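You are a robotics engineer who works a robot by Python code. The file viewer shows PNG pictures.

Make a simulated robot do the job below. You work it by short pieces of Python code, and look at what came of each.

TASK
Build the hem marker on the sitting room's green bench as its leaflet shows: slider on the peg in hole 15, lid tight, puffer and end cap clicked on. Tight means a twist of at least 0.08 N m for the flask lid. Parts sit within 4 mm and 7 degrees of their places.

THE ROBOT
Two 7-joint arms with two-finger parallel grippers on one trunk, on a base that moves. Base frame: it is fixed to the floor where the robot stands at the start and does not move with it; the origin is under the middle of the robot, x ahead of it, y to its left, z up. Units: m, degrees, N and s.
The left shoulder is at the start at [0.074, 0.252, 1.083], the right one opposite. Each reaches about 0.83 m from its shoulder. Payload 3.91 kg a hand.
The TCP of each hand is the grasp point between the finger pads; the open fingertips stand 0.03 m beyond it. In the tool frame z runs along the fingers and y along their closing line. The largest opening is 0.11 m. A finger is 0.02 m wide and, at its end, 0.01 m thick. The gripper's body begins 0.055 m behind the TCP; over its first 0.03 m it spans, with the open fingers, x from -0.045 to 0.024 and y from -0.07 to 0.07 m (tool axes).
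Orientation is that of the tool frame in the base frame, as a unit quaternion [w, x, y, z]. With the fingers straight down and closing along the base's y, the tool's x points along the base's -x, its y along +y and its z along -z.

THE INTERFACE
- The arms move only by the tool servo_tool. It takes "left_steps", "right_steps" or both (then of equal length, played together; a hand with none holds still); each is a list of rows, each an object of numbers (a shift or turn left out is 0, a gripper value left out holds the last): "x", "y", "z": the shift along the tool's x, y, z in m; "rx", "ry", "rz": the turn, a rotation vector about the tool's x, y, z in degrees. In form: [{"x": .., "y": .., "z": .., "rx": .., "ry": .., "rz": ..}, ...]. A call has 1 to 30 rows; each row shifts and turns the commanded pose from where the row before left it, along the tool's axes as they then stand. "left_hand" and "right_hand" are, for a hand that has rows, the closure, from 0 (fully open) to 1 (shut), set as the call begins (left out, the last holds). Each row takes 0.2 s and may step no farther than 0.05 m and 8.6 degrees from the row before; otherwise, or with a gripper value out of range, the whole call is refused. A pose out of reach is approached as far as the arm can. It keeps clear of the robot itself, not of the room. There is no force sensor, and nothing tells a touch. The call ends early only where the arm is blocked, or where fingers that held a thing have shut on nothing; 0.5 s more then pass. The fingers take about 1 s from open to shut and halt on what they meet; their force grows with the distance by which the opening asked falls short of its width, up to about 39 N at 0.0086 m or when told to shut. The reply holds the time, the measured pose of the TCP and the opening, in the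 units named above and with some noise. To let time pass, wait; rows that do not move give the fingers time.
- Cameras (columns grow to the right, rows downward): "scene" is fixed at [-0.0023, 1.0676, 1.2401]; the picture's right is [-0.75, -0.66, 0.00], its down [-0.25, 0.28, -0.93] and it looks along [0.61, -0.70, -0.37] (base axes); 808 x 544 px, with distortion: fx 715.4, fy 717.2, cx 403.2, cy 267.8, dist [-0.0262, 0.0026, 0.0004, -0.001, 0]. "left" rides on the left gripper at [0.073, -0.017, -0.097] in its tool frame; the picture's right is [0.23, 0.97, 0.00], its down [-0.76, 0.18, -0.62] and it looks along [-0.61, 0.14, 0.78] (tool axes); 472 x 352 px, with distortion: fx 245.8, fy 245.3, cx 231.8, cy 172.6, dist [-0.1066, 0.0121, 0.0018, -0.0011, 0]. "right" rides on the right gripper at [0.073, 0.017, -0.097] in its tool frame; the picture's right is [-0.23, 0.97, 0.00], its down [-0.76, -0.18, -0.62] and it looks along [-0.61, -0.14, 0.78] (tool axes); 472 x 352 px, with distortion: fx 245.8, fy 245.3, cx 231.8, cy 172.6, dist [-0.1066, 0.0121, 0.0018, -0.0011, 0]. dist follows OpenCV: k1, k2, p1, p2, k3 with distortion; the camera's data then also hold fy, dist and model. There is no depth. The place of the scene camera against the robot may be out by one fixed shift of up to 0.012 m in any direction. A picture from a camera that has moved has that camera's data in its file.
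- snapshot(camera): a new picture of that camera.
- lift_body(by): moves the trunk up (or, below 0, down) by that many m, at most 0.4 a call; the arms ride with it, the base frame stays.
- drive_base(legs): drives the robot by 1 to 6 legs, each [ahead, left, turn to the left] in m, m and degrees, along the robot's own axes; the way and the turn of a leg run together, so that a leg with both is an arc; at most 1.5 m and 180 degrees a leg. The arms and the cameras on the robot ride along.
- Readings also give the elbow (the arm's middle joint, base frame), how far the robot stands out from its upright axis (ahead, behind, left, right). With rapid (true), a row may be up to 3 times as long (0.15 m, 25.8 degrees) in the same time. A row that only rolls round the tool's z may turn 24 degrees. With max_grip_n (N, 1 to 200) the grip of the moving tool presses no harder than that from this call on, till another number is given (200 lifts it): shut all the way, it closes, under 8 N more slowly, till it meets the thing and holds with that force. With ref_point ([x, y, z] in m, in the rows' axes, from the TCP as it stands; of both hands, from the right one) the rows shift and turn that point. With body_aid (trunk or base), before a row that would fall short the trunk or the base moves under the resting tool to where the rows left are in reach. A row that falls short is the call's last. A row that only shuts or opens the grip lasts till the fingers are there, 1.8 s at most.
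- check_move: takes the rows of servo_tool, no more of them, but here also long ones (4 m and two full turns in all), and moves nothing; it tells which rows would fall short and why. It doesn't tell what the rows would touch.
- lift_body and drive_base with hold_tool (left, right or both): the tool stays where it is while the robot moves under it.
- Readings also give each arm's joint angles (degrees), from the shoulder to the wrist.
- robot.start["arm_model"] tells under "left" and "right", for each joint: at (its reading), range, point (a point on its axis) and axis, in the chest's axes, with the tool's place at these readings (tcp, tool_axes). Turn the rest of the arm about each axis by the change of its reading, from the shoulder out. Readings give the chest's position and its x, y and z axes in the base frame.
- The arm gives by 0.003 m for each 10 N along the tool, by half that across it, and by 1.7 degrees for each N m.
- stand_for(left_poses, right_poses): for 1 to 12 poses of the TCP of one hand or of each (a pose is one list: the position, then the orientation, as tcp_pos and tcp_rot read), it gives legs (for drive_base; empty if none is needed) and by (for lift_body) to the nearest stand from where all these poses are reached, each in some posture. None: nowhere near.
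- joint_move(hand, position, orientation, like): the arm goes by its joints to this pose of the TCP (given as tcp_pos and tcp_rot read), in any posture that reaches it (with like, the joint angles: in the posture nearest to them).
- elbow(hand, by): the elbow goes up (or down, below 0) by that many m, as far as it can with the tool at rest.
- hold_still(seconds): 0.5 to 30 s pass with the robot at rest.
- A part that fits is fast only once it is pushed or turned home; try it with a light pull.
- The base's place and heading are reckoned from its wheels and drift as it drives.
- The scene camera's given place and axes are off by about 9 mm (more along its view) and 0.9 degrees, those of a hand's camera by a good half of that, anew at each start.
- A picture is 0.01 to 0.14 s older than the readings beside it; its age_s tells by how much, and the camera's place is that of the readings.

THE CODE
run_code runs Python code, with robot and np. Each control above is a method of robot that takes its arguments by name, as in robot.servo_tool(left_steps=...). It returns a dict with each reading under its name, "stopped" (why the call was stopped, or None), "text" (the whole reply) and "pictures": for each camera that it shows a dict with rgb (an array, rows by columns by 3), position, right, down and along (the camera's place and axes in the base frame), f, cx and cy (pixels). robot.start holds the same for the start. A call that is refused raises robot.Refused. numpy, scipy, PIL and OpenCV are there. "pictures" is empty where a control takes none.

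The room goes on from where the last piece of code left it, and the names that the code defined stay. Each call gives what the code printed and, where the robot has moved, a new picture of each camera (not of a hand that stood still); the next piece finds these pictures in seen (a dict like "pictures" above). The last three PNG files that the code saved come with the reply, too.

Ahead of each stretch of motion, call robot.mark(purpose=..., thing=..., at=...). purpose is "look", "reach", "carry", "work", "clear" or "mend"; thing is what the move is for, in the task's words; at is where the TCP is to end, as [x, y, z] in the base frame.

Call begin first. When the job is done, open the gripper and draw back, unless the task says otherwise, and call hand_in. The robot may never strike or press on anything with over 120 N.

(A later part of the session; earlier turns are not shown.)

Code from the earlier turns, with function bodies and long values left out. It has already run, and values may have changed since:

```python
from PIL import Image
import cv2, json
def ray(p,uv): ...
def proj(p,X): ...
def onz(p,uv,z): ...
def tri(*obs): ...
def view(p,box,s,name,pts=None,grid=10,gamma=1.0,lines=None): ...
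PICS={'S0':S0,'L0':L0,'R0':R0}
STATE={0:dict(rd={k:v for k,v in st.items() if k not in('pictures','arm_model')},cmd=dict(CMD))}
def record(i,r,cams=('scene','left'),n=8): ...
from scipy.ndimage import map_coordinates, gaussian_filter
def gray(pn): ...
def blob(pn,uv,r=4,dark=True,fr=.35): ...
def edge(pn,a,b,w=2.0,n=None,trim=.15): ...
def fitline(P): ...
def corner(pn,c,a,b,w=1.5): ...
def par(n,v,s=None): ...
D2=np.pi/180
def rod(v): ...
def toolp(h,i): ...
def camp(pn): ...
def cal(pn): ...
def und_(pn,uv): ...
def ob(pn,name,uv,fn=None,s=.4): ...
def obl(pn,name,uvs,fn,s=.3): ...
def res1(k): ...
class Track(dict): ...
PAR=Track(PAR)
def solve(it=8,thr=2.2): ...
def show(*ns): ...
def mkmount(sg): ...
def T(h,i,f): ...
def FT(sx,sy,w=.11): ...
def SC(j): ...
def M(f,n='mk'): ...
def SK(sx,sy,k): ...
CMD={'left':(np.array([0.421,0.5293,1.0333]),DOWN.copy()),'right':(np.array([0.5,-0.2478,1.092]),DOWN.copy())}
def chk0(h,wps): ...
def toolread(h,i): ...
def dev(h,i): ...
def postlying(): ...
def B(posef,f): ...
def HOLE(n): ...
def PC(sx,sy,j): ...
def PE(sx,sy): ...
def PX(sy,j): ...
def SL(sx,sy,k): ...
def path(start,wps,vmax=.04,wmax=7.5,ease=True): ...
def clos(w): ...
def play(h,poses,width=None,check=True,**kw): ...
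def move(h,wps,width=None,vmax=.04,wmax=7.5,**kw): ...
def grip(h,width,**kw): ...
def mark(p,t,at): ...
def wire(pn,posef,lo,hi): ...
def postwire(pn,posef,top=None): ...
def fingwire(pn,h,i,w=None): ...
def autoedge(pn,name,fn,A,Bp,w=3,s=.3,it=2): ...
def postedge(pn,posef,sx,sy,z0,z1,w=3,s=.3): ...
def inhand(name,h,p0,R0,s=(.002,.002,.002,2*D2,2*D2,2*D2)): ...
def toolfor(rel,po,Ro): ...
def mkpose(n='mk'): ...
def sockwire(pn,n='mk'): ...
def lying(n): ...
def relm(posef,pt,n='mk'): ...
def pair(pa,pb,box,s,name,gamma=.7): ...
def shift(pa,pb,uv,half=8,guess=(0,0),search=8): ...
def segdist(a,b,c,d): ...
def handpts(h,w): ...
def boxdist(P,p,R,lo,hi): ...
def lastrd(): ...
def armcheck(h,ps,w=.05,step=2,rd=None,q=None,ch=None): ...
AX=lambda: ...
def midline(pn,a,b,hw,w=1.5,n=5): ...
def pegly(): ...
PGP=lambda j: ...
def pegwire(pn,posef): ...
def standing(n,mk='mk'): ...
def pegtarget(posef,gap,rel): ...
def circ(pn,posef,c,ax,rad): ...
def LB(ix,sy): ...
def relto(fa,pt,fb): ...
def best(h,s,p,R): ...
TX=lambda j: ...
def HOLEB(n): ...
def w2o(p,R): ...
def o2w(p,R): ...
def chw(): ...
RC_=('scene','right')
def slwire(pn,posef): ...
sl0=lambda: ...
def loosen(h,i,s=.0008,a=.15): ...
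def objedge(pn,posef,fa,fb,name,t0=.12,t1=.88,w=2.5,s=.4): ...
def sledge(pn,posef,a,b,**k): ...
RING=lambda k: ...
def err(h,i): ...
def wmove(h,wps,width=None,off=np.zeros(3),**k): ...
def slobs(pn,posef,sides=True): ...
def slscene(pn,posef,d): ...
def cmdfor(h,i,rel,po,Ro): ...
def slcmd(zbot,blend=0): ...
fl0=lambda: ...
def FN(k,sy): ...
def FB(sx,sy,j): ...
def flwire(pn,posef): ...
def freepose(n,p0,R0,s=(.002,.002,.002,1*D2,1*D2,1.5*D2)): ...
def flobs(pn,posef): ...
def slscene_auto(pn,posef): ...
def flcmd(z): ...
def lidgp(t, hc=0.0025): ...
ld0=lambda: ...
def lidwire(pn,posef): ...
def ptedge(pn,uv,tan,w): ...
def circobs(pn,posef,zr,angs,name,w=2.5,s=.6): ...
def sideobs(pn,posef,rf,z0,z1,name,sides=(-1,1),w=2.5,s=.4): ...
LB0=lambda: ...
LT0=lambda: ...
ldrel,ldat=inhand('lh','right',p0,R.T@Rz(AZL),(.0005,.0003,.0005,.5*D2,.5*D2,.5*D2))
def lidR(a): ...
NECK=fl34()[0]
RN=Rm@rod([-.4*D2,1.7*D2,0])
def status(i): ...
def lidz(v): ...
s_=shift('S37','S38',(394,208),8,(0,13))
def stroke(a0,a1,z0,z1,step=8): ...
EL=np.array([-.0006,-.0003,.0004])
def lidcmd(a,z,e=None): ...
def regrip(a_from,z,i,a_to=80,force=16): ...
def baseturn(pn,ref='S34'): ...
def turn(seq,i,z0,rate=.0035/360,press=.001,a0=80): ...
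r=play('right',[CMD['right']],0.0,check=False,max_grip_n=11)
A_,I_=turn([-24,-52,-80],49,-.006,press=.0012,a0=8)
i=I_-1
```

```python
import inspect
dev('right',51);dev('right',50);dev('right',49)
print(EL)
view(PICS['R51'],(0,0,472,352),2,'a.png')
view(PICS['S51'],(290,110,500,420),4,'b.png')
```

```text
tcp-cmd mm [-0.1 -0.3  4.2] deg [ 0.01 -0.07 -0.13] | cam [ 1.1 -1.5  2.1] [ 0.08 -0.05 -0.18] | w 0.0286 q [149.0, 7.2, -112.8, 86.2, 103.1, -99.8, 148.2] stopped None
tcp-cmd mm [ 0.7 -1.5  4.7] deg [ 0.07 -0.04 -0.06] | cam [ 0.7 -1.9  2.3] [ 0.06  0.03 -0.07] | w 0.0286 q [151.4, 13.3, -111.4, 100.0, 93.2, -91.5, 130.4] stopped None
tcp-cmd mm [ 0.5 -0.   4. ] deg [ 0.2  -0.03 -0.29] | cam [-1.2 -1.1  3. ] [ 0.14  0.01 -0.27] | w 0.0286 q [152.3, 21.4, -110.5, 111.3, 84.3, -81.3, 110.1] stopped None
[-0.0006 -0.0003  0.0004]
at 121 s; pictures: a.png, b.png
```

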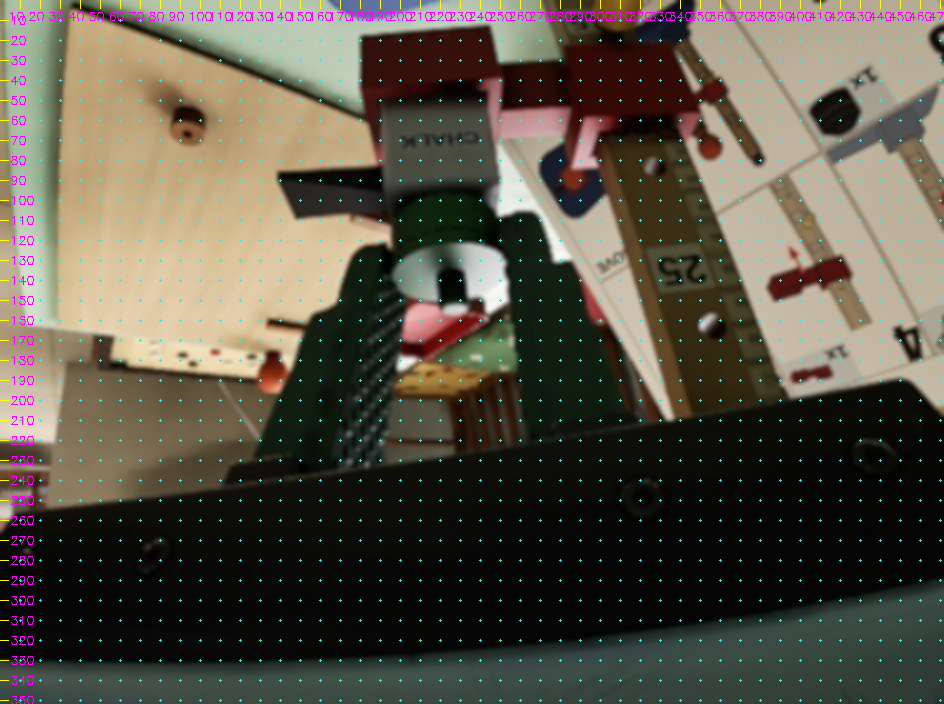

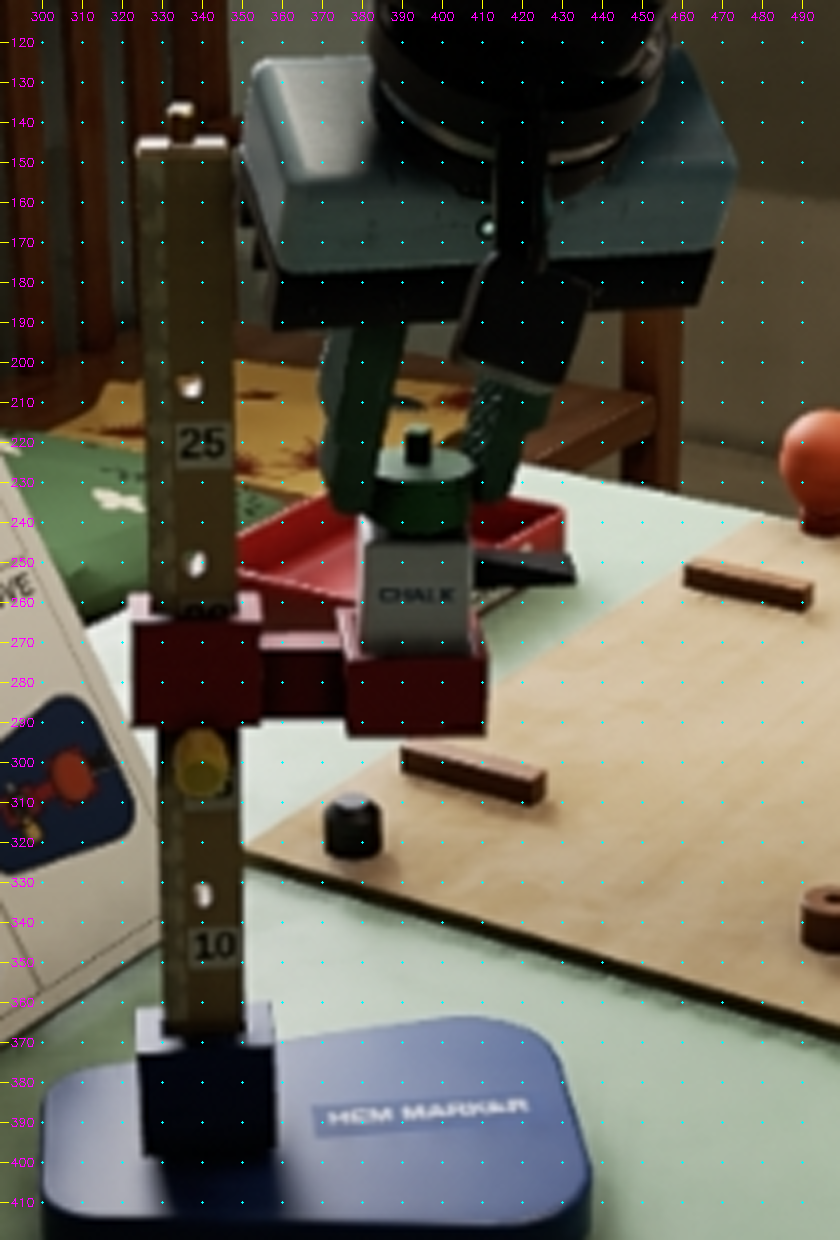

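```python
r=grip('right',.043);record(52,r,RC_);dev('right',52);status(52)
def camrot(pa,pb,pts,half=9):
    out=[]
    for uv in pts:
        out.append((uv,shift(pa,pb,uv,half)))
    return out
for o in camrot('R51','R52',[(94,62),(136,186),(50,175),(419,55),(456,172),(405,187),(170,5),(40,8),(235,195),(340,134),(220,70)]): print(o)
s_=shift('S38','S52',(394,219),6,(0,3));c_=shift('S38','S52',(395,258),7);print('lid',s_,'flask',c_,'depth',-2.5-(s_[1]-c_[1])/.9)
print('hand',shift('S51','S52',(410,167),8),shift('S51','S52',(360,135),8),shift('S51','S52',(465,170),8))
pair('S51','S52',(350,190,450,300),6,'a.png')
```

```text
tcp-cmd mm [ 1.4 -1.4  4.3] deg [-0.07 -0.04 -0.26] | cam [ 0.2 -1.1  1.4] [ 0.17  0.03 -0.15] | w 0.0428 q [148.9, 7.2, -112.8, 86.3, 103.0, -99.7, 148.4] stopped None
cup (-0.1, 0.1, 0.997) (-0.1, 0.0, 0.999) chalk (-0.4, -0.3, 0.949) base (0.0, 0.0, 0.992) (0.0, 0.0, 0.999) top (-0.1, -0.1, 0.984)
Traceback (most recent call last):
  File "code76", line 7, in <module>
    for o in camrot('R51','R52',[(94,62),(136,186),(50,175),(419,55),(456,172),(405,187),(170,5),(40,8),(235,195),(340,134),(220,70)]): print(o)
             ~~~~~~^^^^^^^^^^^^^^^^^^^^^^^^^^^^^^^^^^^^^^^^^^^^^^^^^^^^^^^^^^^^^^^^^^^^^^^^^^^^^^^^^^^^^^^^^^^^^^^^^^^^^^^^^^^^^^^^^^^
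  File "code76", line 5, in camrot
    out.append((uv,shift(pa,pb,uv,half)))
                   ~~~~~^^^^^^^^^^^^^^^
  File "code27", line 13, in shift
    t=up(A[v-half:v+half+1,u-half:u+half+1]);s=up(Bm[v+g1-half-search:v+g1+half+search+1,u+g0-half-search:u+g0+half+search+1])
  File "code27", line 12, in <lambda>
    up=lambda x:cv2.resize(x,None,fx=10,fy=10,interpolation=cv2.INTER_CUBIC)
                ~~~~~~~~~~^^^^^^^^^^^^^^^^^^^^^^^^^^^^^^^^^^^^^^^^^^^^^^^^^^
cv2.error: OpenCV(4.12.0) /io/opencv/modules/imgproc/src/resize.cpp:4208: error: (-215:Assertion failed) !ssize.empty() in function 'resize'
at 121 s; pictures: scene, right
```

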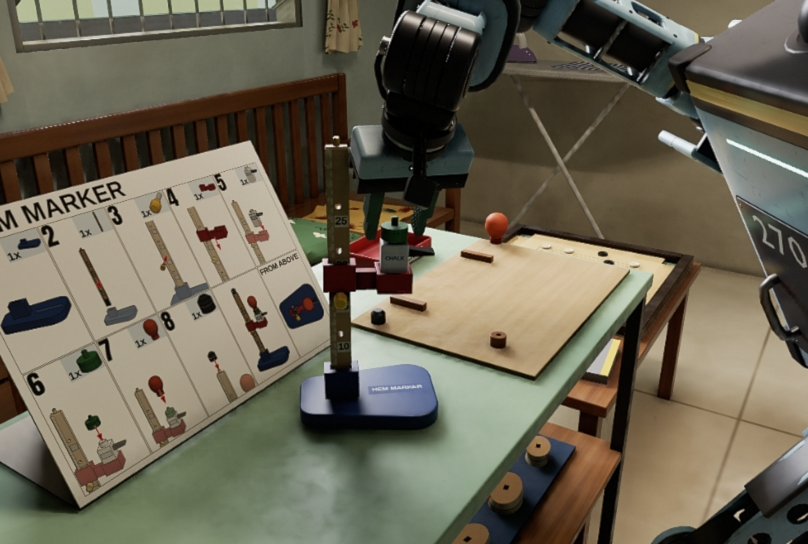

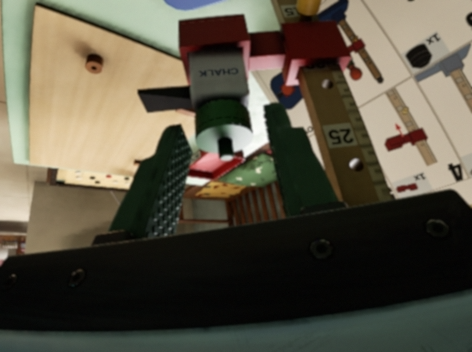

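```python
def flow(pa,pb,mask=None):
    A=cv2.GaussianBlur(gray(pa).astype(np.float32),(0,0),.8);Bm=cv2.GaussianBlur(gray(pb).astype(np.float32),(0,0),.8)
    P=cv2.goodFeaturesToTrack(A,200,.01,10,mask=mask)[:,0];out=[]
    gy,gx=np.gradient(A)
    for u,v in P.astype(int):
        if u<10 or v<10 or u>A.shape[1]-11 or v>A.shape[0]-11: continue
        U,V=np.meshgrid(np.arange(u-6,u+7),np.arange(v-6,v+7));d=np.zeros(2);a=A[V,U].ravel()
        J=np.c_[gx[V,U].ravel(),gy[V,U].ravel(),a-a.mean(),np.ones(len(a))]
        for _ in range(12):
            b=map_coordinates(Bm,[V+d[1],U+d[0]],order=1).ravel();x=np.linalg.lstsq(J,b-a,rcond=None)[0];d-=x[:2]
        out.append([u,v,*d,np.corrcoef(a,b)[0,1]])
    return np.array(out)
m=np.zeros((352,472),np.uint8);m[:235,:125]=1;m[:185,385:]=1;m[165:215,195:270]=1;m[:60,:170]=1
F=flow('R51','R52',m);print(np.round(F[F[:,4]>.98],2))
s_=shift('S38','S52',(394,219),6,(0,3));c_=shift('S38','S52',(395,258),7);print('lid',s_,'flask',c_,'depth',-2.5-(s_[1]-c_[1])/.9)
print('hand',shift('S51','S52',(410,167),8),shift('S51','S52',(360,135),8),shift('S51','S52',(465,170),8))
pair('S51','S52',(350,190,450,300),6,'a.png')
for k in range(4):
    p=robot.snapshot(camera='right');pp=p['pictures']['right'];print(pp['position'],pp['right'],[k for k in p if k!='pictures'][:30] if k==0 else '')
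```

```text
[[206.   180.     0.44   0.32   1.  ]
 [ 89.   177.     1.11   0.3    0.99]
 [449.   165.     1.61   0.62   1.  ]
 [124.   178.     0.81   0.25   0.99]
 [ 55.   169.     0.92   0.61   1.  ]
 [106.   176.     1.01   0.19   0.99]
 [455.   179.     1.59   0.7    1.  ]
 [397.   128.     1.24   0.44   1.  ]
 [ 98.   184.     0.93   0.27   1.  ]
 [428.    40.     1.27   0.03   1.  ]
 [236.   178.     0.95   0.08   1.  ]
 [387.   149.     1.17   0.59   1.  ]
 [ 87.    60.     0.35   0.9    1.  ]
 [415.   178.     1.33   0.68   1.  ]
 [411.   143.     1.34   0.52   1.  ]
 [ 26.   220.     1.34   0.05   1.  ]
 [420.   128.     1.32   0.39   1.  ]
 [444.    75.     1.45   0.21   1.  ]
 [405.    55.     1.17   0.13   1.  ]
 [ 62.   181.     0.91   0.27   1.  ]
 [100.    61.     0.25   0.89   1.  ]
 [386.   138.     1.17   0.48   1.  ]
 [416.    83.     1.31   0.25   1.  ]
 [434.   160.     1.44   0.6    1.  ]
 [393.    87.     1.11   0.32   1.  ]
 [412.    66.     1.2    0.17   1.  ]
 [461.    60.     1.6    0.03   1.  ]
 [429.    55.     1.33   0.17   1.  ]
 [399.   146.     1.36   0.51   1.  ]
 [217.   186.     1.03   0.11   1.  ]
 [ 24.   231.     1.48   0.12   1.  ]
 [110.   192.     0.78   0.32   0.99]
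 [ 14.   161.     1.06   0.68   1.  ]
 [ 34.   181.     1.17   0.23   1.  ]
 [461.    70.     1.61   0.16   1.  ]
 [233.   188.     0.8    0.06   1.  ]
 [223.   199.     1.22   0.02   1.  ]
 [ 28.   158.     0.86   0.77   1.  ]
 [407.    75.     1.22   0.21   1.  ]
 [407.   107.     1.23   0.34   1.  ]
 [ 50.   183.     0.92   0.34   0.99]
 [405.   184.     1.33   0.7    1.  ]
 [ 27.   122.     0.75   0.78   1.  ]
 [458.    80.     1.62   0.26   1.  ]
 [ 28.   193.     1.15   0.54   1.  ]
 [395.    97.     1.13   0.26   1.  ]
 [209.   195.     0.9    0.13   1.  ]
 [448.    50.     1.42   0.09   1.  ]
 [ 12.   233.     1.61   0.16   1.  ]]
lid (0.1, 3.4, 0.943) flask (-0.3, -0.2, 0.962) depth -6.5
hand (-0.6, 1.3, 0.955) (-0.4, 1.3, 0.997) (-0.5, 1.2, 0.995)
[0.4013 0.5931 1.049 ] [0.6964 0.704  0.1395] ['stopped', 'text', 'taken']
[0.4013 0.5931 1.049 ] [0.6964 0.704  0.1395] 
[0.4013 0.5931 1.049 ] [0.6964 0.704  0.1395] 
[0.4013 0.5931 1.049 ] [0.6964 0.704  0.1395]
at 121 s; pictures: a.png
```

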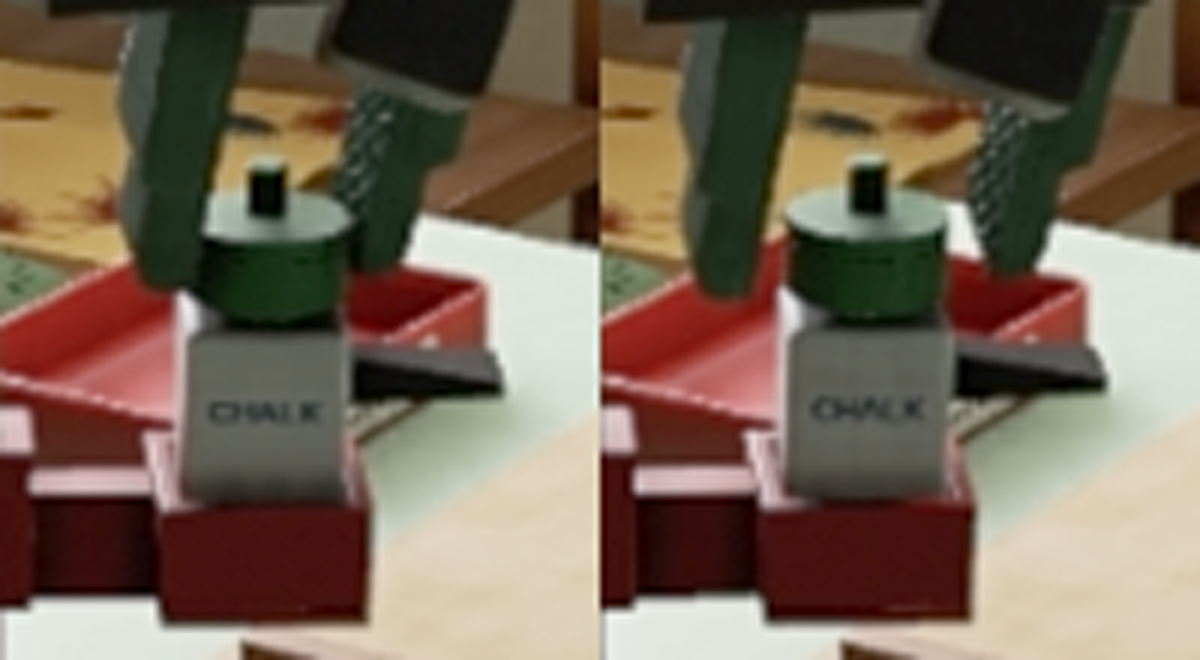

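```python
LF=[tri((cal('S52'),a),(cal('R52'),b)) for a,b in[((205,301),(420,56)),((170,205),(457,172)),((207,187),(406,187)),((301,301),(287,89))]];print(LF)
LP=np.array([x[0] for x in LF]);lc=LP.mean(0);ln=np.linalg.svd(np.vstack([LP,PAR['leafBR'],PAR['leafBL']])-lc)[2][2];print(ln,(LP-lc)@ln,(PAR['leafBR']-lc)@ln,(PAR['leafBL']-lc)@ln)
from scipy.optimize import least_squares
def springback(ia,ib,F,kind):
    c=cal(f'R{ia}');X=[];S=[]
    for (u,v,du,dv,q),k in zip(F,kind):
        o,d=ray(c,(u,v))
        if k=='leaf': X.append(o+d*((lc-o)@ln)/(d@ln));S.append(.05)
        elif k=='table': X.append(onz(c,(u,v),.767));S.append(.05)
        else: X.append(o+d*k);S.append(.12)
    X=np.array(X);S=np.array(S);p,R=toolp('right',ia);U0=proj(c,X)
    def f(x):
        Q=rod(x[3:]*D2);Xn=(X-p-x[:3]/1000)@Q+p;return((proj(c,Xn)-U0-F[:,2:4])/S[:,None]).ravel()
    s=least_squares(f,np.zeros(6),loss='soft_l1');sd=np.sqrt(np.diag(np.linalg.inv(s.jac.T@s.jac)))
    print('shift mm',np.round(s.x[:3],2),'rot deg',np.round(s.x[3:],3),'sd',np.round(sd,3),'rms',np.sqrt(np.mean(s.fun**2)).round(2),'torque z Nm',round(s.x[5]/1.7,3));return s.x
G=F[F[:,4]>.98];kind=['leaf' if u>380 else 'table' if (v<165 and u<170) else (.75 if u>190 else 1.1 if u>45 else 2.) for u,v,*_ in G]
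springback(51,52,G,kind)
```

```text
[(array([0.6854, 0.6427, 0.8748]), [0.0009, 0.0009]), (array([0.7564, 0.6305, 0.9832]), [0.0055, 0.0055]), (array([0.7637, 0.5723, 0.9859]), [0.0002, 0.0002]), (array([0.6906, 0.4878, 0.8167]), [0.004, 0.004])]
[ 0.8553  0.1458 -0.4972] [-0.0043  0.0008 -0.0028  0.0064] -0.00449334786660016 0.0007701685754136126
shift mm [ 0.29  0.11 -1.35] rot deg [-0.02  -0.001 -0.249] sd [0.068 0.044 0.059 0.007 0.016 0.008] rms 1.05 torque z Nm -0.146
at 121 s; pictures: none, as the robot has not moved
```

```python
def lk(pa,pb,box,guess=(0,0)):
    A=PICS[pa]['f32'].astype(np.float32);Bm=PICS[pb]['f32'].astype(np.float32);A=cv2.GaussianBlur(A,(0,0),.6).mean(2);Bm=cv2.GaussianBlur(Bm,(0,0),.6).mean(2)
    gy,gx=np.gradient(A);U,V=np.meshgrid(np.arange(box[0],box[2]+1),np.arange(box[1],box[3]+1));d=np.array(guess,float);a=A[V,U].ravel()
    J=np.c_[gx[V,U].ravel(),gy[V,U].ravel(),a-a.mean(),np.ones(len(a))]
    for _ in range(25):
        b=map_coordinates(Bm,[V+d[1],U+d[0]],order=3).ravel();x=np.linalg.lstsq(J,b-a,rcond=None)[0];d-=np.clip(x[:2]/(1+x[2]),-.5,.5)
    return np.round(d,2),round(np.corrcoef(a,b)[0,1],3)
for i in range(38,53):
    pn=f'S{i}'
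    if pn not in PICS: continue
    p,R=o2w(*STATE[i]['cmd']['right']);Rl=R@ldrel()[1];a=np.degrees(np.arctan2((RN.T@Rl)[1,0],(RN.T@Rl)[0,0]))%360-180
    g=shift('S52',pn,(394,221),5)
    print(i,'a %.0f w %.4f'%(a,STATE[i]['rd']['right_grip_width']),'nip',lk('S52',pn,(389,214,399,227),g[:2]),'chalk',lk('S52',pn,(384,254,404,262)),'nozzle',lk('S52',pn,(422,245,437,258)),'cup',lk('S52',pn,(402,280,414,297)),'top',lk('S52',pn,(322,133,348,152)))
a=np.vstack([np.hstack([PICS[f'R{i}']['rgb'][85:165,180:270] for i in r_]) for r_ in([45,46,47,48],[49,50,51,52])]);a=(255*(a/255.)**.5).astype(np.uint8)
Image.fromarray(cv2.resize(a,None,fx=4,fy=4,interpolation=cv2.INTER_CUBIC)).save('a.png')
```

```text
38 a 80 w 0.0291 nip (array([-0.18, -3.14]), np.float64(0.907)) chalk (array([0.32, 0.27]), np.float64(0.967)) nozzle (array([-0.44, -0.06]), np.float64(0.989)) cup (array([0.15, 0.21]), np.float64(0.999)) top (array([0.09, 0.03]), np.float64(0.949))
39 a 0 w 0.0291 nip (array([ 5.45, -0.99]), np.float64(0.42)) chalk (array([0.75, 1.5 ]), np.float64(0.949)) nozzle (array([0.6 , 1.29]), np.float64(0.988)) cup (array([0.29, 1.04]), np.float64(0.998)) top (array([0.69, 0.43]), np.float64(0.975))
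40 a -80 w 0.0291 nip (array([-0.67, -1.31]), np.float64(0.987)) chalk (array([-0.51,  1.24]), np.float64(0.962)) nozzle (array([-0.43,  0.68]), np.float64(0.995)) cup (array([-0.57,  0.88]), np.float64(0.998)) top (array([-1.15,  0.4 ]), np.float64(0.976))
41 a 80 w 0.0430 nip (array([ 0.26, -1.77]), np.float64(0.967)) chalk (array([0.36, 0.64]), np.float64(0.965)) nozzle (array([0.11, 0.31]), np.float64(0.998)) cup (array([0.1 , 0.27]), np.float64(0.999)) top (array([-0.05,  0.39]), np.float64(0.939))
42 a 0 w 0.0294 nip (array([ 3.99, -1.09]), np.float64(0.415)) chalk (array([-1.19,  0.32]), np.float64(0.965)) nozzle (array([-1.07, -0.18]), np.float64(0.983)) cup (array([-0.91, -0.24]), np.float64(0.998)) top (array([-2.24,  0.06]), np.float64(0.966))
43 a -28 w 0.0294 nip (array([-1.46, -9.73]), np.float64(0.525)) chalk (array([-0.43,  0.32]), np.float64(0.974)) nozzle (array([-0.52, -0.25]), np.float64(0.994)) cup (array([-0.37, -0.1 ]), np.float64(0.999)) top (array([-0.85, -0.02]), np.float64(0.982))
44 a -54 w 0.0294 nip (array([12.02, -7.73]), np.float64(0.509)) chalk (array([-0.64,  0.32]), np.float64(0.974)) nozzle (array([-0.59, -0.4 ]), np.float64(0.992)) cup (array([-0.37,  0.18]), np.float64(0.999)) top (array([-0.71, -0.09]), np.float64(0.98))
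45 a -80 w 0.0294 nip (array([-0.92, -1.18]), np.float64(0.984)) chalk (array([-0.2 , -0.05]), np.float64(0.979)) nozzle (array([-0.44, -0.52]), np.float64(0.992)) cup (array([-0.11,  0.03]), np.float64(1.0)) top (array([-0.04, -0.38]), np.float64(0.982))
46 a 80 w 0.0435 nip (array([ 0.01, -1.34]), np.float64(0.981)) chalk (array([ 0.21, -0.22]), np.float64(0.968)) nozzle (array([-0.05, -0.27]), np.float64(0.994)) cup (array([-0.08, -0.43]), np.float64(0.999)) top (array([-0.29, -0.24]), np.float64(0.936))
47 a 40 w 0.0291 nip (array([-1.77, -0.32]), np.float64(0.432)) chalk (array([-0.08,  0.04]), np.float64(0.981)) nozzle (array([-0.15,  0.14]), np.float64(0.997)) cup (array([-0.16, -0.07]), np.float64(0.999)) top (array([-0.17, -0.26]), np.float64(0.969))
48 a 8 w 0.0291 nip (array([-6.11, -6.62]), np.float64(0.538)) chalk (array([-0.11,  0.59]), np.float64(0.957)) nozzle (array([-0.15,  0.29]), np.float64(0.998)) cup (array([-0.22,  0.24]), np.float64(0.998)) top (array([-0.49,  0.  ]), np.float64(0.982))
49 a -24 w 0.0286 nip (array([-0.47, -9.37]), np.float64(0.505)) chalk (array([0.23, 0.96]), np.float64(0.983)) nozzle (array([0.23, 0.88]), np.float64(0.996)) cup (array([-0.07,  0.96]), np.float64(0.999)) top (array([0.28, 0.17]), np.float64(0.986))
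50 a -52 w 0.0286 nip (array([10.03, -5.96]), np.float64(0.467)) chalk (array([-0.31,  0.65]), np.float64(0.956)) nozzle (array([-0.27,  0.44]), np.float64(0.997)) cup (array([-0.38,  0.32]), np.float64(0.999)) top (array([-0.63,  0.12]), np.float64(0.984))
51 a -80 w 0.0286 nip (array([-0.16,  0.51]), np.float64(0.995)) chalk (array([-0.48,  0.69]), np.float64(0.955)) nozzle (array([-0.25,  0.7 ]), np.float64(0.997)) cup (array([-0.48,  0.41]), np.float64(0.999)) top (array([-0.83, -0.08]), np.float64(0.987))
52 a -80 w 0.0428 nip (array([0., 0.]), np.float64(1.0)) chalk (array([0., 0.]), np.float64(1.0)) nozzle (array([0., 0.]), np.float64(1.0)) cup (array([0., 0.]), np.float64(1.0)) top (array([0., 0.]), np.float64(1.0))
at 121 s; pictures: a.png
```

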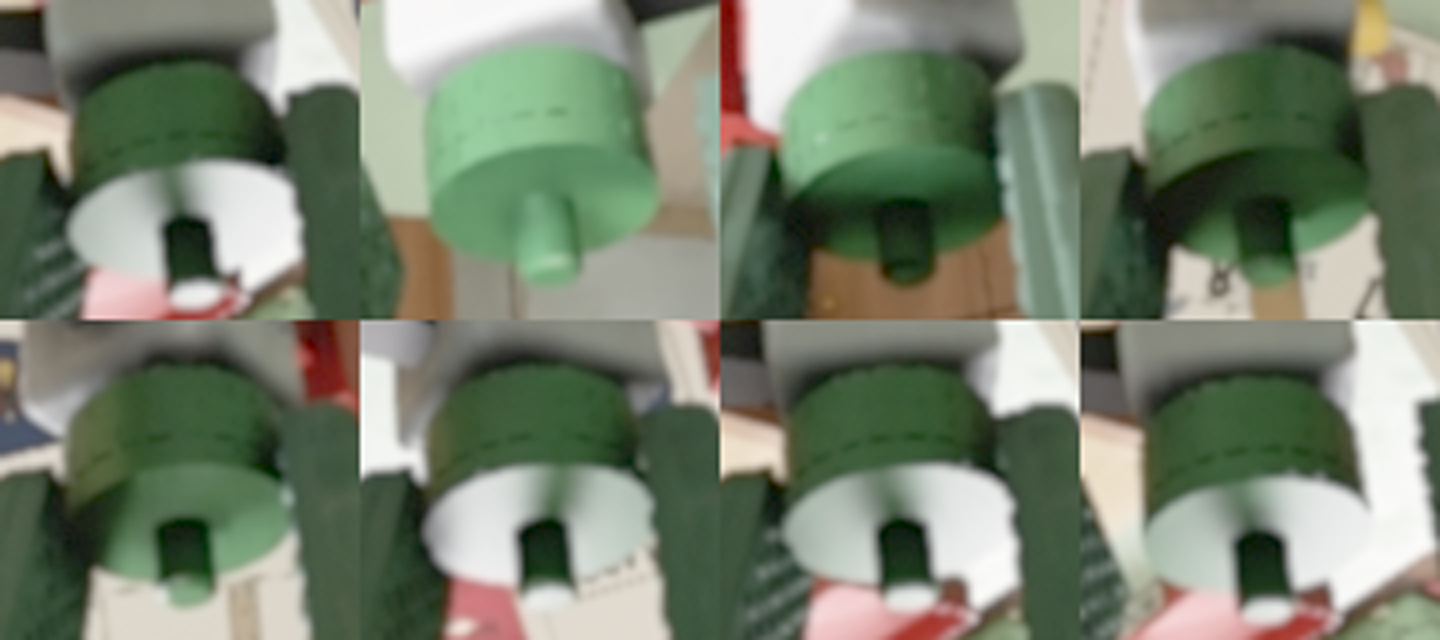

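```python
mark('work','flask lid',lidcmd(0,-.009)[0])
r=play('right',stroke(-80,80,-.00876,-.0085,8.45))
record(53,r,RC_);dev('right',53);dev('right',46);dev('right',41);dev('right',38);status(53)
print('lid in hand',shift('R38','R53',(222,150),14),shift('R46','R53',(222,148),14))
a=np.hstack([PICS[f'R{i}']['rgb'][85:175,170:280] for i in [38,46,53]]);a=(255*(a/255.)**.7).astype(np.uint8)
Image.fromarray(cv2.resize(a,None,fx=4,fy=4,interpolation=cv2.INTER_CUBIC)).save('a.png')
pair('S38','S53',(350,170,450,300),6,'b.png')
```

```text
tcp-cmd mm [0.3 0.2 5.7] deg [0.04 0.17 0.13] | cam [ 1.1 -0.1  2.8] [-0.08  0.14  0.15] | w 0.0428 q [136.5, 42.4, -96.6, 102.6, 113.4, -62.7, -25.9] stopped None
tcp-cmd mm [1.5 0.4 3.8] deg [ 0.09 -0.23  0.04] | cam [1.  0.2 2.9] [ 0.11 -0.21 -0.12] | w 0.0435 q [137.3, 42.4, -97.5, 102.8, 113.4, -62.2, -25.8] stopped None
tcp-cmd mm [-0.2 -0.2  1.3] deg [ 0.13  0.16 -0.04] | cam [-0.6 -2.3 -0.1] [ 0.1   0.26 -0.02] | w 0.043 q [137.7, 42.4, -98.0, 102.7, 114.2, -61.8, -26.1] stopped None
tcp-cmd mm [ 0.2 -0.1  3.5] deg [ 0.17 -0.05  0.11] | cam [-0.1 -0.9  2. ] [0.23 0.07 0.21] | w 0.0291 q [141.7, 41.9, -103.5, 102.9, 117.2, -58.4, -28.0] stopped None
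cup (-0.2, 0.1, 0.997) (-0.1, 0.0, 0.999) chalk (-0.4, -0.3, 0.95) base (0.0, 0.0, 0.981) (0.0, 0.0, 0.997) top (-0.2, 0.0, 0.992)
lid in hand (1.1, -3.8, 0.929) (0.7, 1.2, 0.976)
at 126 s; pictures: scene, right, a.png, b.png
```

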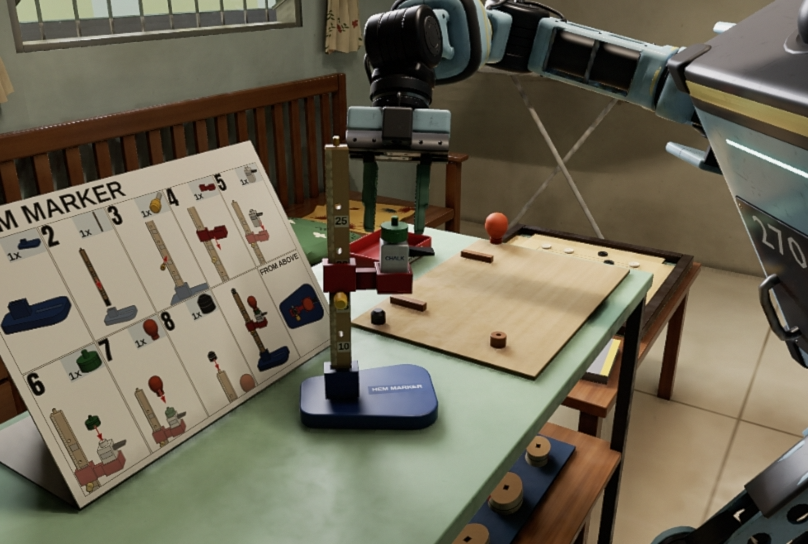

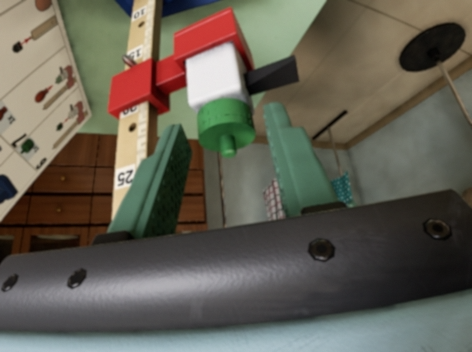

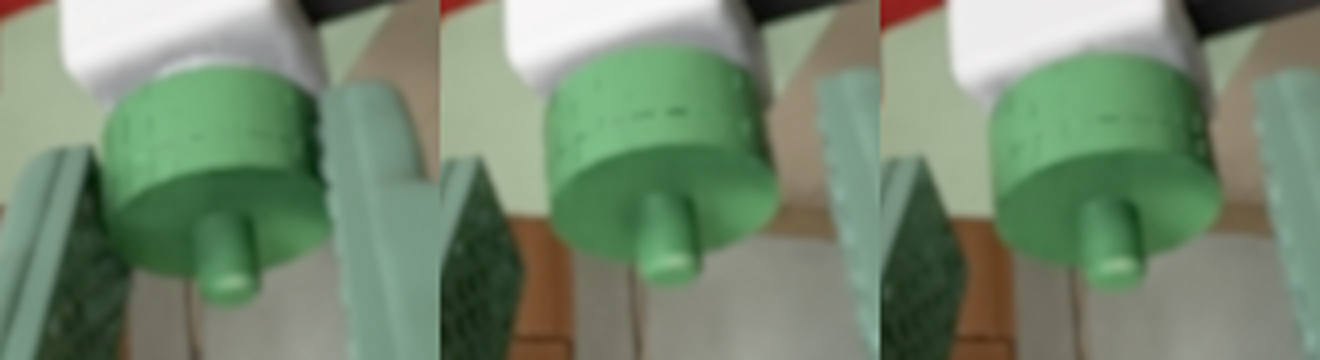

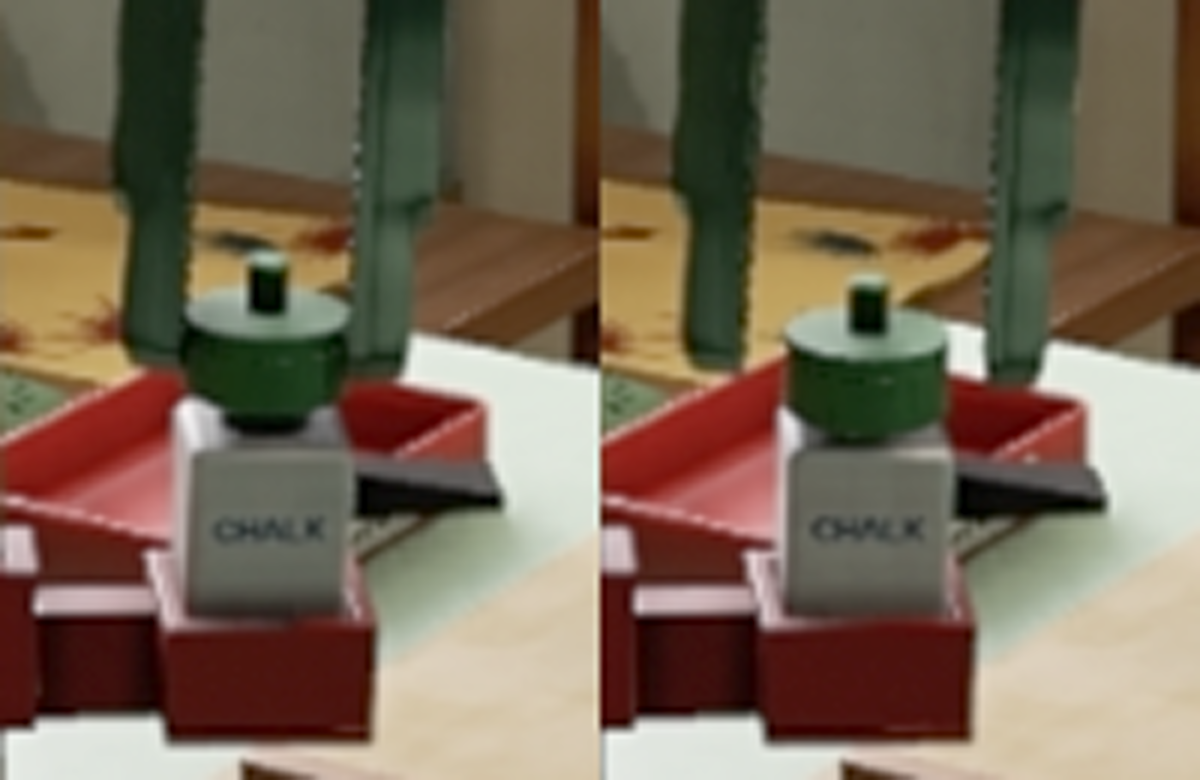

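```python
play('right',[lidcmd(80,-.0105)],check=False)
r=play('right',[CMD['right']],0.0,check=False,max_grip_n=14);print(r['right_grip_width'])
a,i=turn([60,40,8],54,-.0105,rate=.0028/360,press=.0008)
for k in range(54,i):
    pn=f'S{k}';print(k,'chalk',lk('S52',pn,(384,254,404,262)),'nozzle',lk('S52',pn,(422,245,437,258)),'cup',lk('S52',pn,(402,280,414,297)),'top',lk('S52',pn,(322,133,348,152)))
pair('S53',f'S{i-1}',(290,120,460,440),3,'b.png')
```

```text
0.0293
a 60 tcp-cmd mm [-1.1 -1.2  5.4] deg [ 0.35  0.04 -0.15] | cam [ 0.2 -2.4  4.1] [ 0.09 -0.04 -0.1 ] | w 0.0293 q [142.5, 43.6, -103.2, 111.2, 101.6, -55.3, 3.9] stopped None
   base (np.float64(0.0), np.float64(0.0)) nozzle (0.2, 0.9, 0.984) chalk (-0.4, 0.2, 0.956)
a 40 tcp-cmd mm [ 0.8 -0.1  5. ] deg [ 0.26  0.24 -0.37] | cam [ 1.3 -2.4  3. ] [ 0.2   0.21 -0.37] | w 0.0293 q [147.5, 41.3, -107.6, 116.4, 89.3, -55.3, 35.6] stopped None
   base (np.float64(0.0), np.float64(0.0)) nozzle (-0.7, 0.5, 0.976) chalk (-1.5, 0.1, 0.973)
a 8 tcp-cmd mm [ 0.9 -1.   6.2] deg [0.47 0.19 0.02] | cam [ 2.4 -0.8  5.2] [ 0.42  0.11 -0.08] | w 0.0293 q [150.9, 32.9, -109.6, 118.5, 79.1, -67.2, 78.8] stopped None
   base (np.float64(-0.1), np.float64(0.2)) nozzle (-1.4, -0.1, 0.959) chalk (-1.8, -0.1, 0.967)
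54 chalk (array([0.05, 0.64]), np.float64(0.968)) nozzle (array([0.05, 0.83]), np.float64(0.996)) cup (array([-0.1 ,  0.38]), np.float64(0.999)) top (array([0.01, 0.1 ]), np.float64(0.991))
55 chalk (array([-0.99,  0.54]), np.float64(0.953)) nozzle (array([-0.75,  0.43]), np.float64(0.988)) cup (array([-1.  ,  0.18]), np.float64(0.998)) top (array([-2.19,  0.14]), np.float64(0.966))
56 chalk (array([-1.46,  0.23]), np.float64(0.97)) nozzle (array([-1.33, -0.14]), np.float64(0.977)) cup (array([-1.15, -0.22]), np.float64(0.999)) top (array([-2.88,  0.08]), np.float64(0.966))
at 131 s; pictures: scene, right, b.png
```

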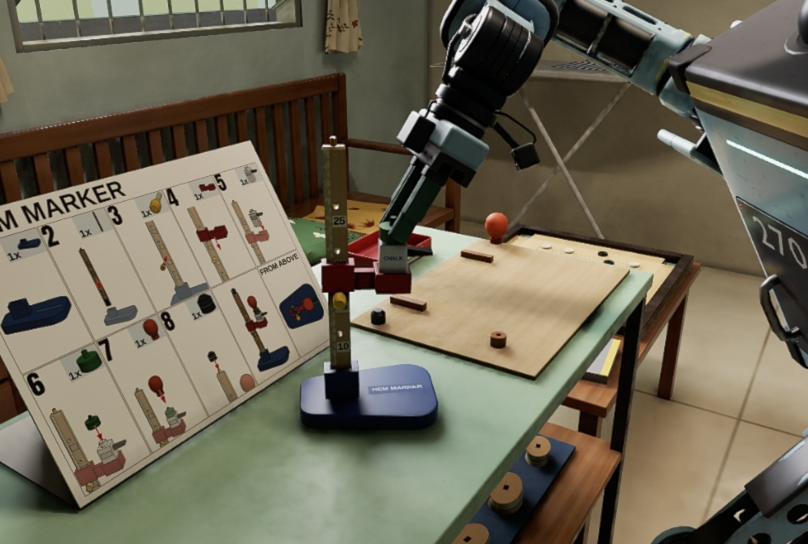

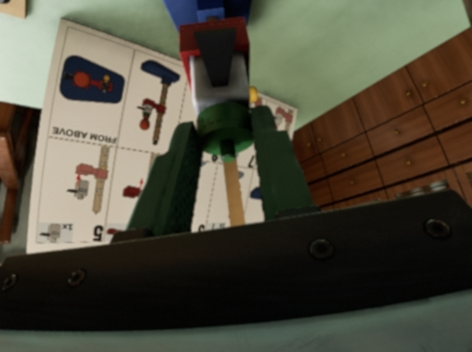

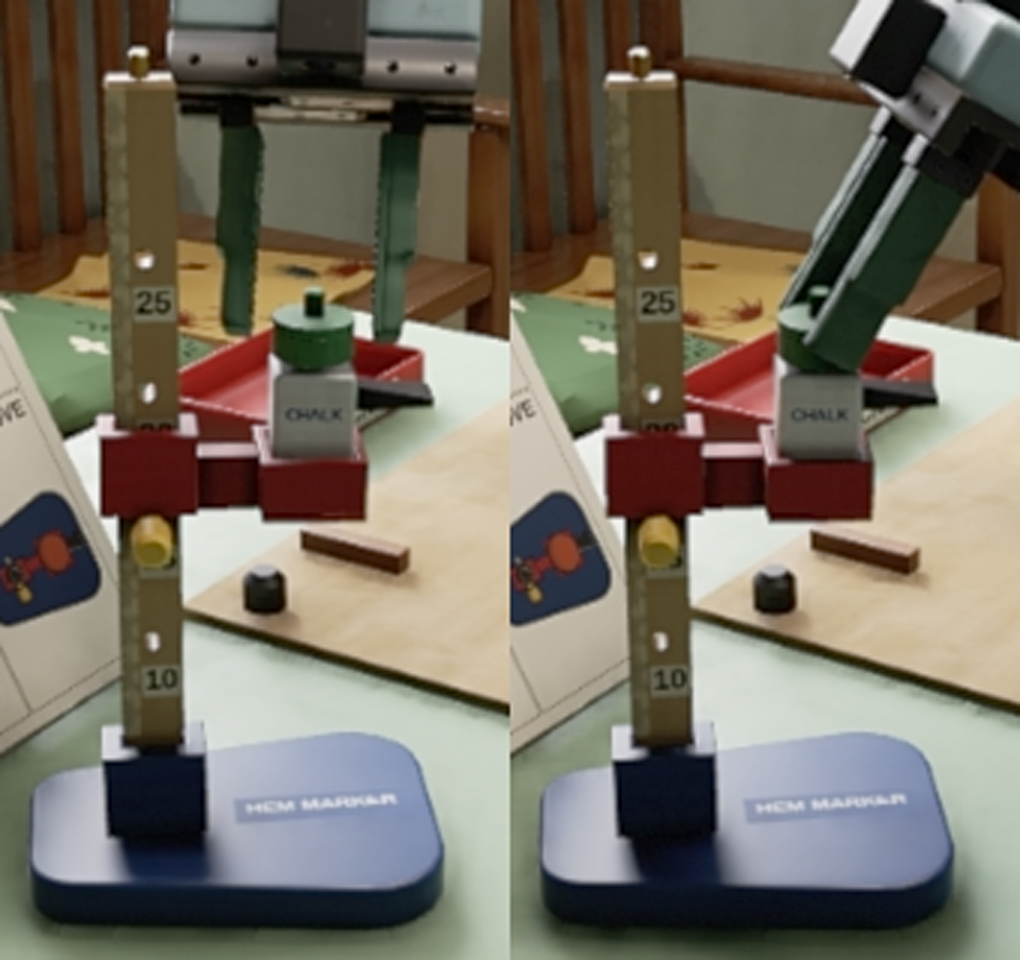

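```python
a=np.hstack([PICS[f'R{i}']['f32'][88:160,188:262] for i in [53,54,55,56]]);a=(255*np.clip(a/255.,0,1)**.5).astype(np.uint8)
Image.fromarray(cv2.resize(a,None,fx=5,fy=5,interpolation=cv2.INTER_CUBIC)).save('a.png')
pair('R48','R56',(130,0,330,230),3,'b.png')
print(lk('R48','R56',(60,55,125,105)),lk('R48','R56',(30,215,110,245)),lk('R48','R56',(340,100,440,180)),lk('R48','R56',(190,15,250,90)))
print(lk('S48','S56',(398,105,450,170),(0,2)),lk('S46','S53',(350,100,450,160),(0,2)))
```

```text
(array([-0.92,  2.15]), np.float64(0.999)) (array([-0.36,  2.03]), np.float64(0.877)) (array([-1.18, -0.16]), np.float64(0.985)) (array([0.41, 6.42]), np.float64(0.985))
(array([0.26, 2.69]), np.float64(0.995)) (array([-0.65,  1.04]), np.float64(0.995))
at 131 s; pictures: a.png, b.png
```

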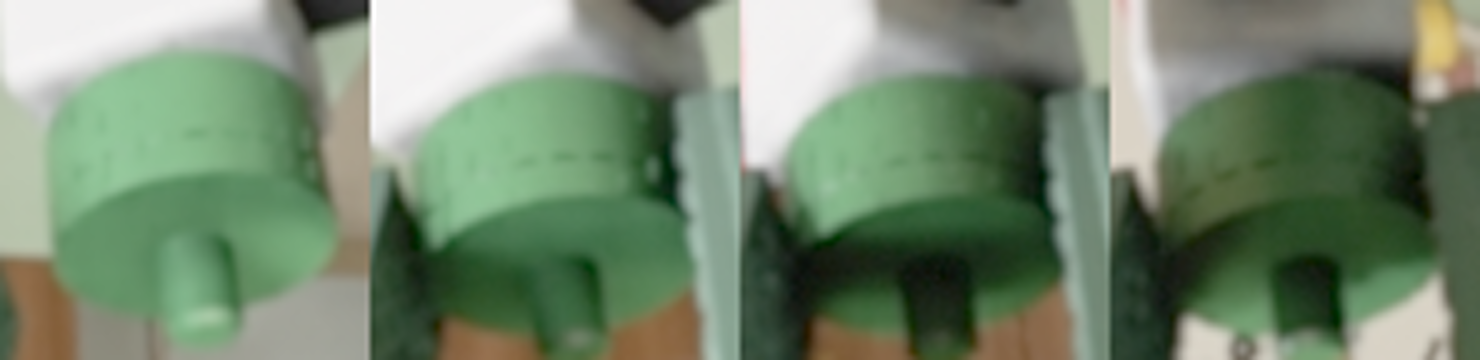

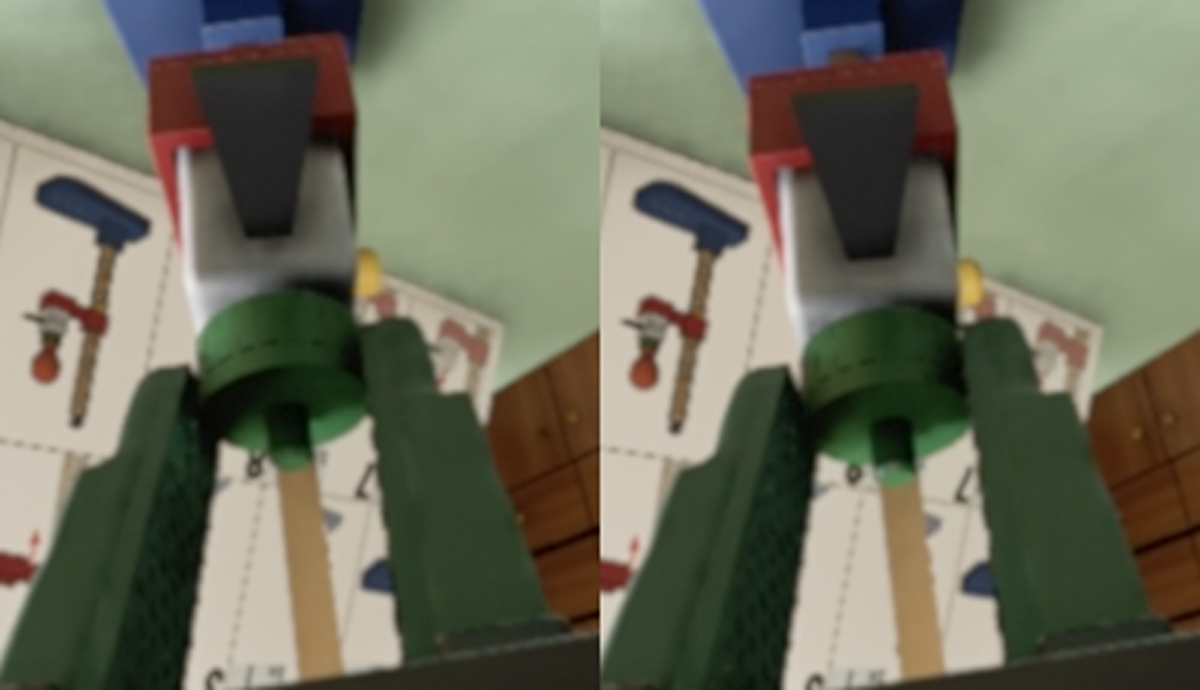

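```python
i0=i
a,i=turn([-24,-52,-80],i0,-.0105,rate=.0028/360,press=.0008,a0=8)
for k in range(i0,i):
    pn=f'S{k}';print(k,'chalk',lk('S52',pn,(384,254,404,262)),'nozzle',lk('S52',pn,(422,245,437,258)),'cup',lk('S52',pn,(402,280,414,297)),'top',lk('S52',pn,(322,133,348,152)))
print('nip',lk('S52',f'S{i-1}',(389,214,399,227),(0,1)))
x=np.hstack([PICS[f'R{k}']['f32'][88:160,188:262] for k in range(56,i)]);x=(255*np.clip(x/255.,0,1)**.5).astype(np.uint8)
Image.fromarray(cv2.resize(x,None,fx=5,fy=5,interpolation=cv2.INTER_CUBIC)).save('a.png')
pair('S52',f'S{i-1}',(290,120,460,440),3,'b.png');print(a,i)
```

```text
a -24 tcp-cmd mm [ 0.2 -1.4  5.3] deg [ 0.21 -0.03  0.06] | cam [ 1.4 -2.   4.1] [ 0.32 -0.05 -0.03] | w 0.0293 q [152.6, 21.5, -111.1, 111.7, 83.9, -80.7, 110.0] stopped None
   base (np.float64(-0.1), np.float64(0.2)) nozzle (-1.6, -0.9, 0.955) chalk (-2.0, -0.9, 0.975)
a -52 tcp-cmd mm [-1.7 -0.5  6. ] deg [ 0.11 -0.37 -0.28] | cam [-1.2 -0.8  3.4] [ 0.05 -0.09 -0.2 ] | w 0.0293 q [151.1, 12.9, -111.6, 100.1, 92.9, -91.5, 131.1] stopped None
   base (np.float64(-0.1), np.float64(0.2)) nozzle (-0.8, -0.3, 0.98) chalk (-1.4, -0.3, 0.953)
a -80 tcp-cmd mm [ 0.1 -0.4  5.7] deg [ 0.02  0.05 -0.48] | cam [ 1.4 -0.5  4.8] [ 0.06  0.05 -0.27] | w 0.0293 q [149.3, 6.9, -113.4, 86.1, 103.5, -99.1, 148.2] stopped None
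   base (np.float64(-0.1), np.float64(0.2)) nozzle (-0.9, -0.4, 0.984) chalk (-1.5, -0.6, 0.951)
57 chalk (array([-1.62, -0.5 ]), np.float64(0.964)) nozzle (array([-1.54, -0.88]), np.float64(0.966)) cup (array([-1.23, -0.97]), np.float64(0.998)) top (array([-2.96, -0.15]), np.float64(0.956))
58 chalk (array([-0.94, -0.01]), np.float64(0.984)) nozzle (array([-0.72, -0.24]), np.float64(0.99)) cup (array([-0.76, -0.12]), np.float64(1.0)) top (array([-1.5 , -0.15]), np.float64(0.966))
59 chalk (array([-0.98, -0.18]), np.float64(0.954)) nozzle (array([-0.9 , -0.37]), np.float64(0.986)) cup (array([-0.82, -0.44]), np.float64(1.0)) top (array([-1.75, -0.3 ]), np.float64(0.967))
nip (array([-1.35,  0.79]), np.float64(0.996))
-80 60
at 135 s; pictures: scene, right, a.png, b.png
```

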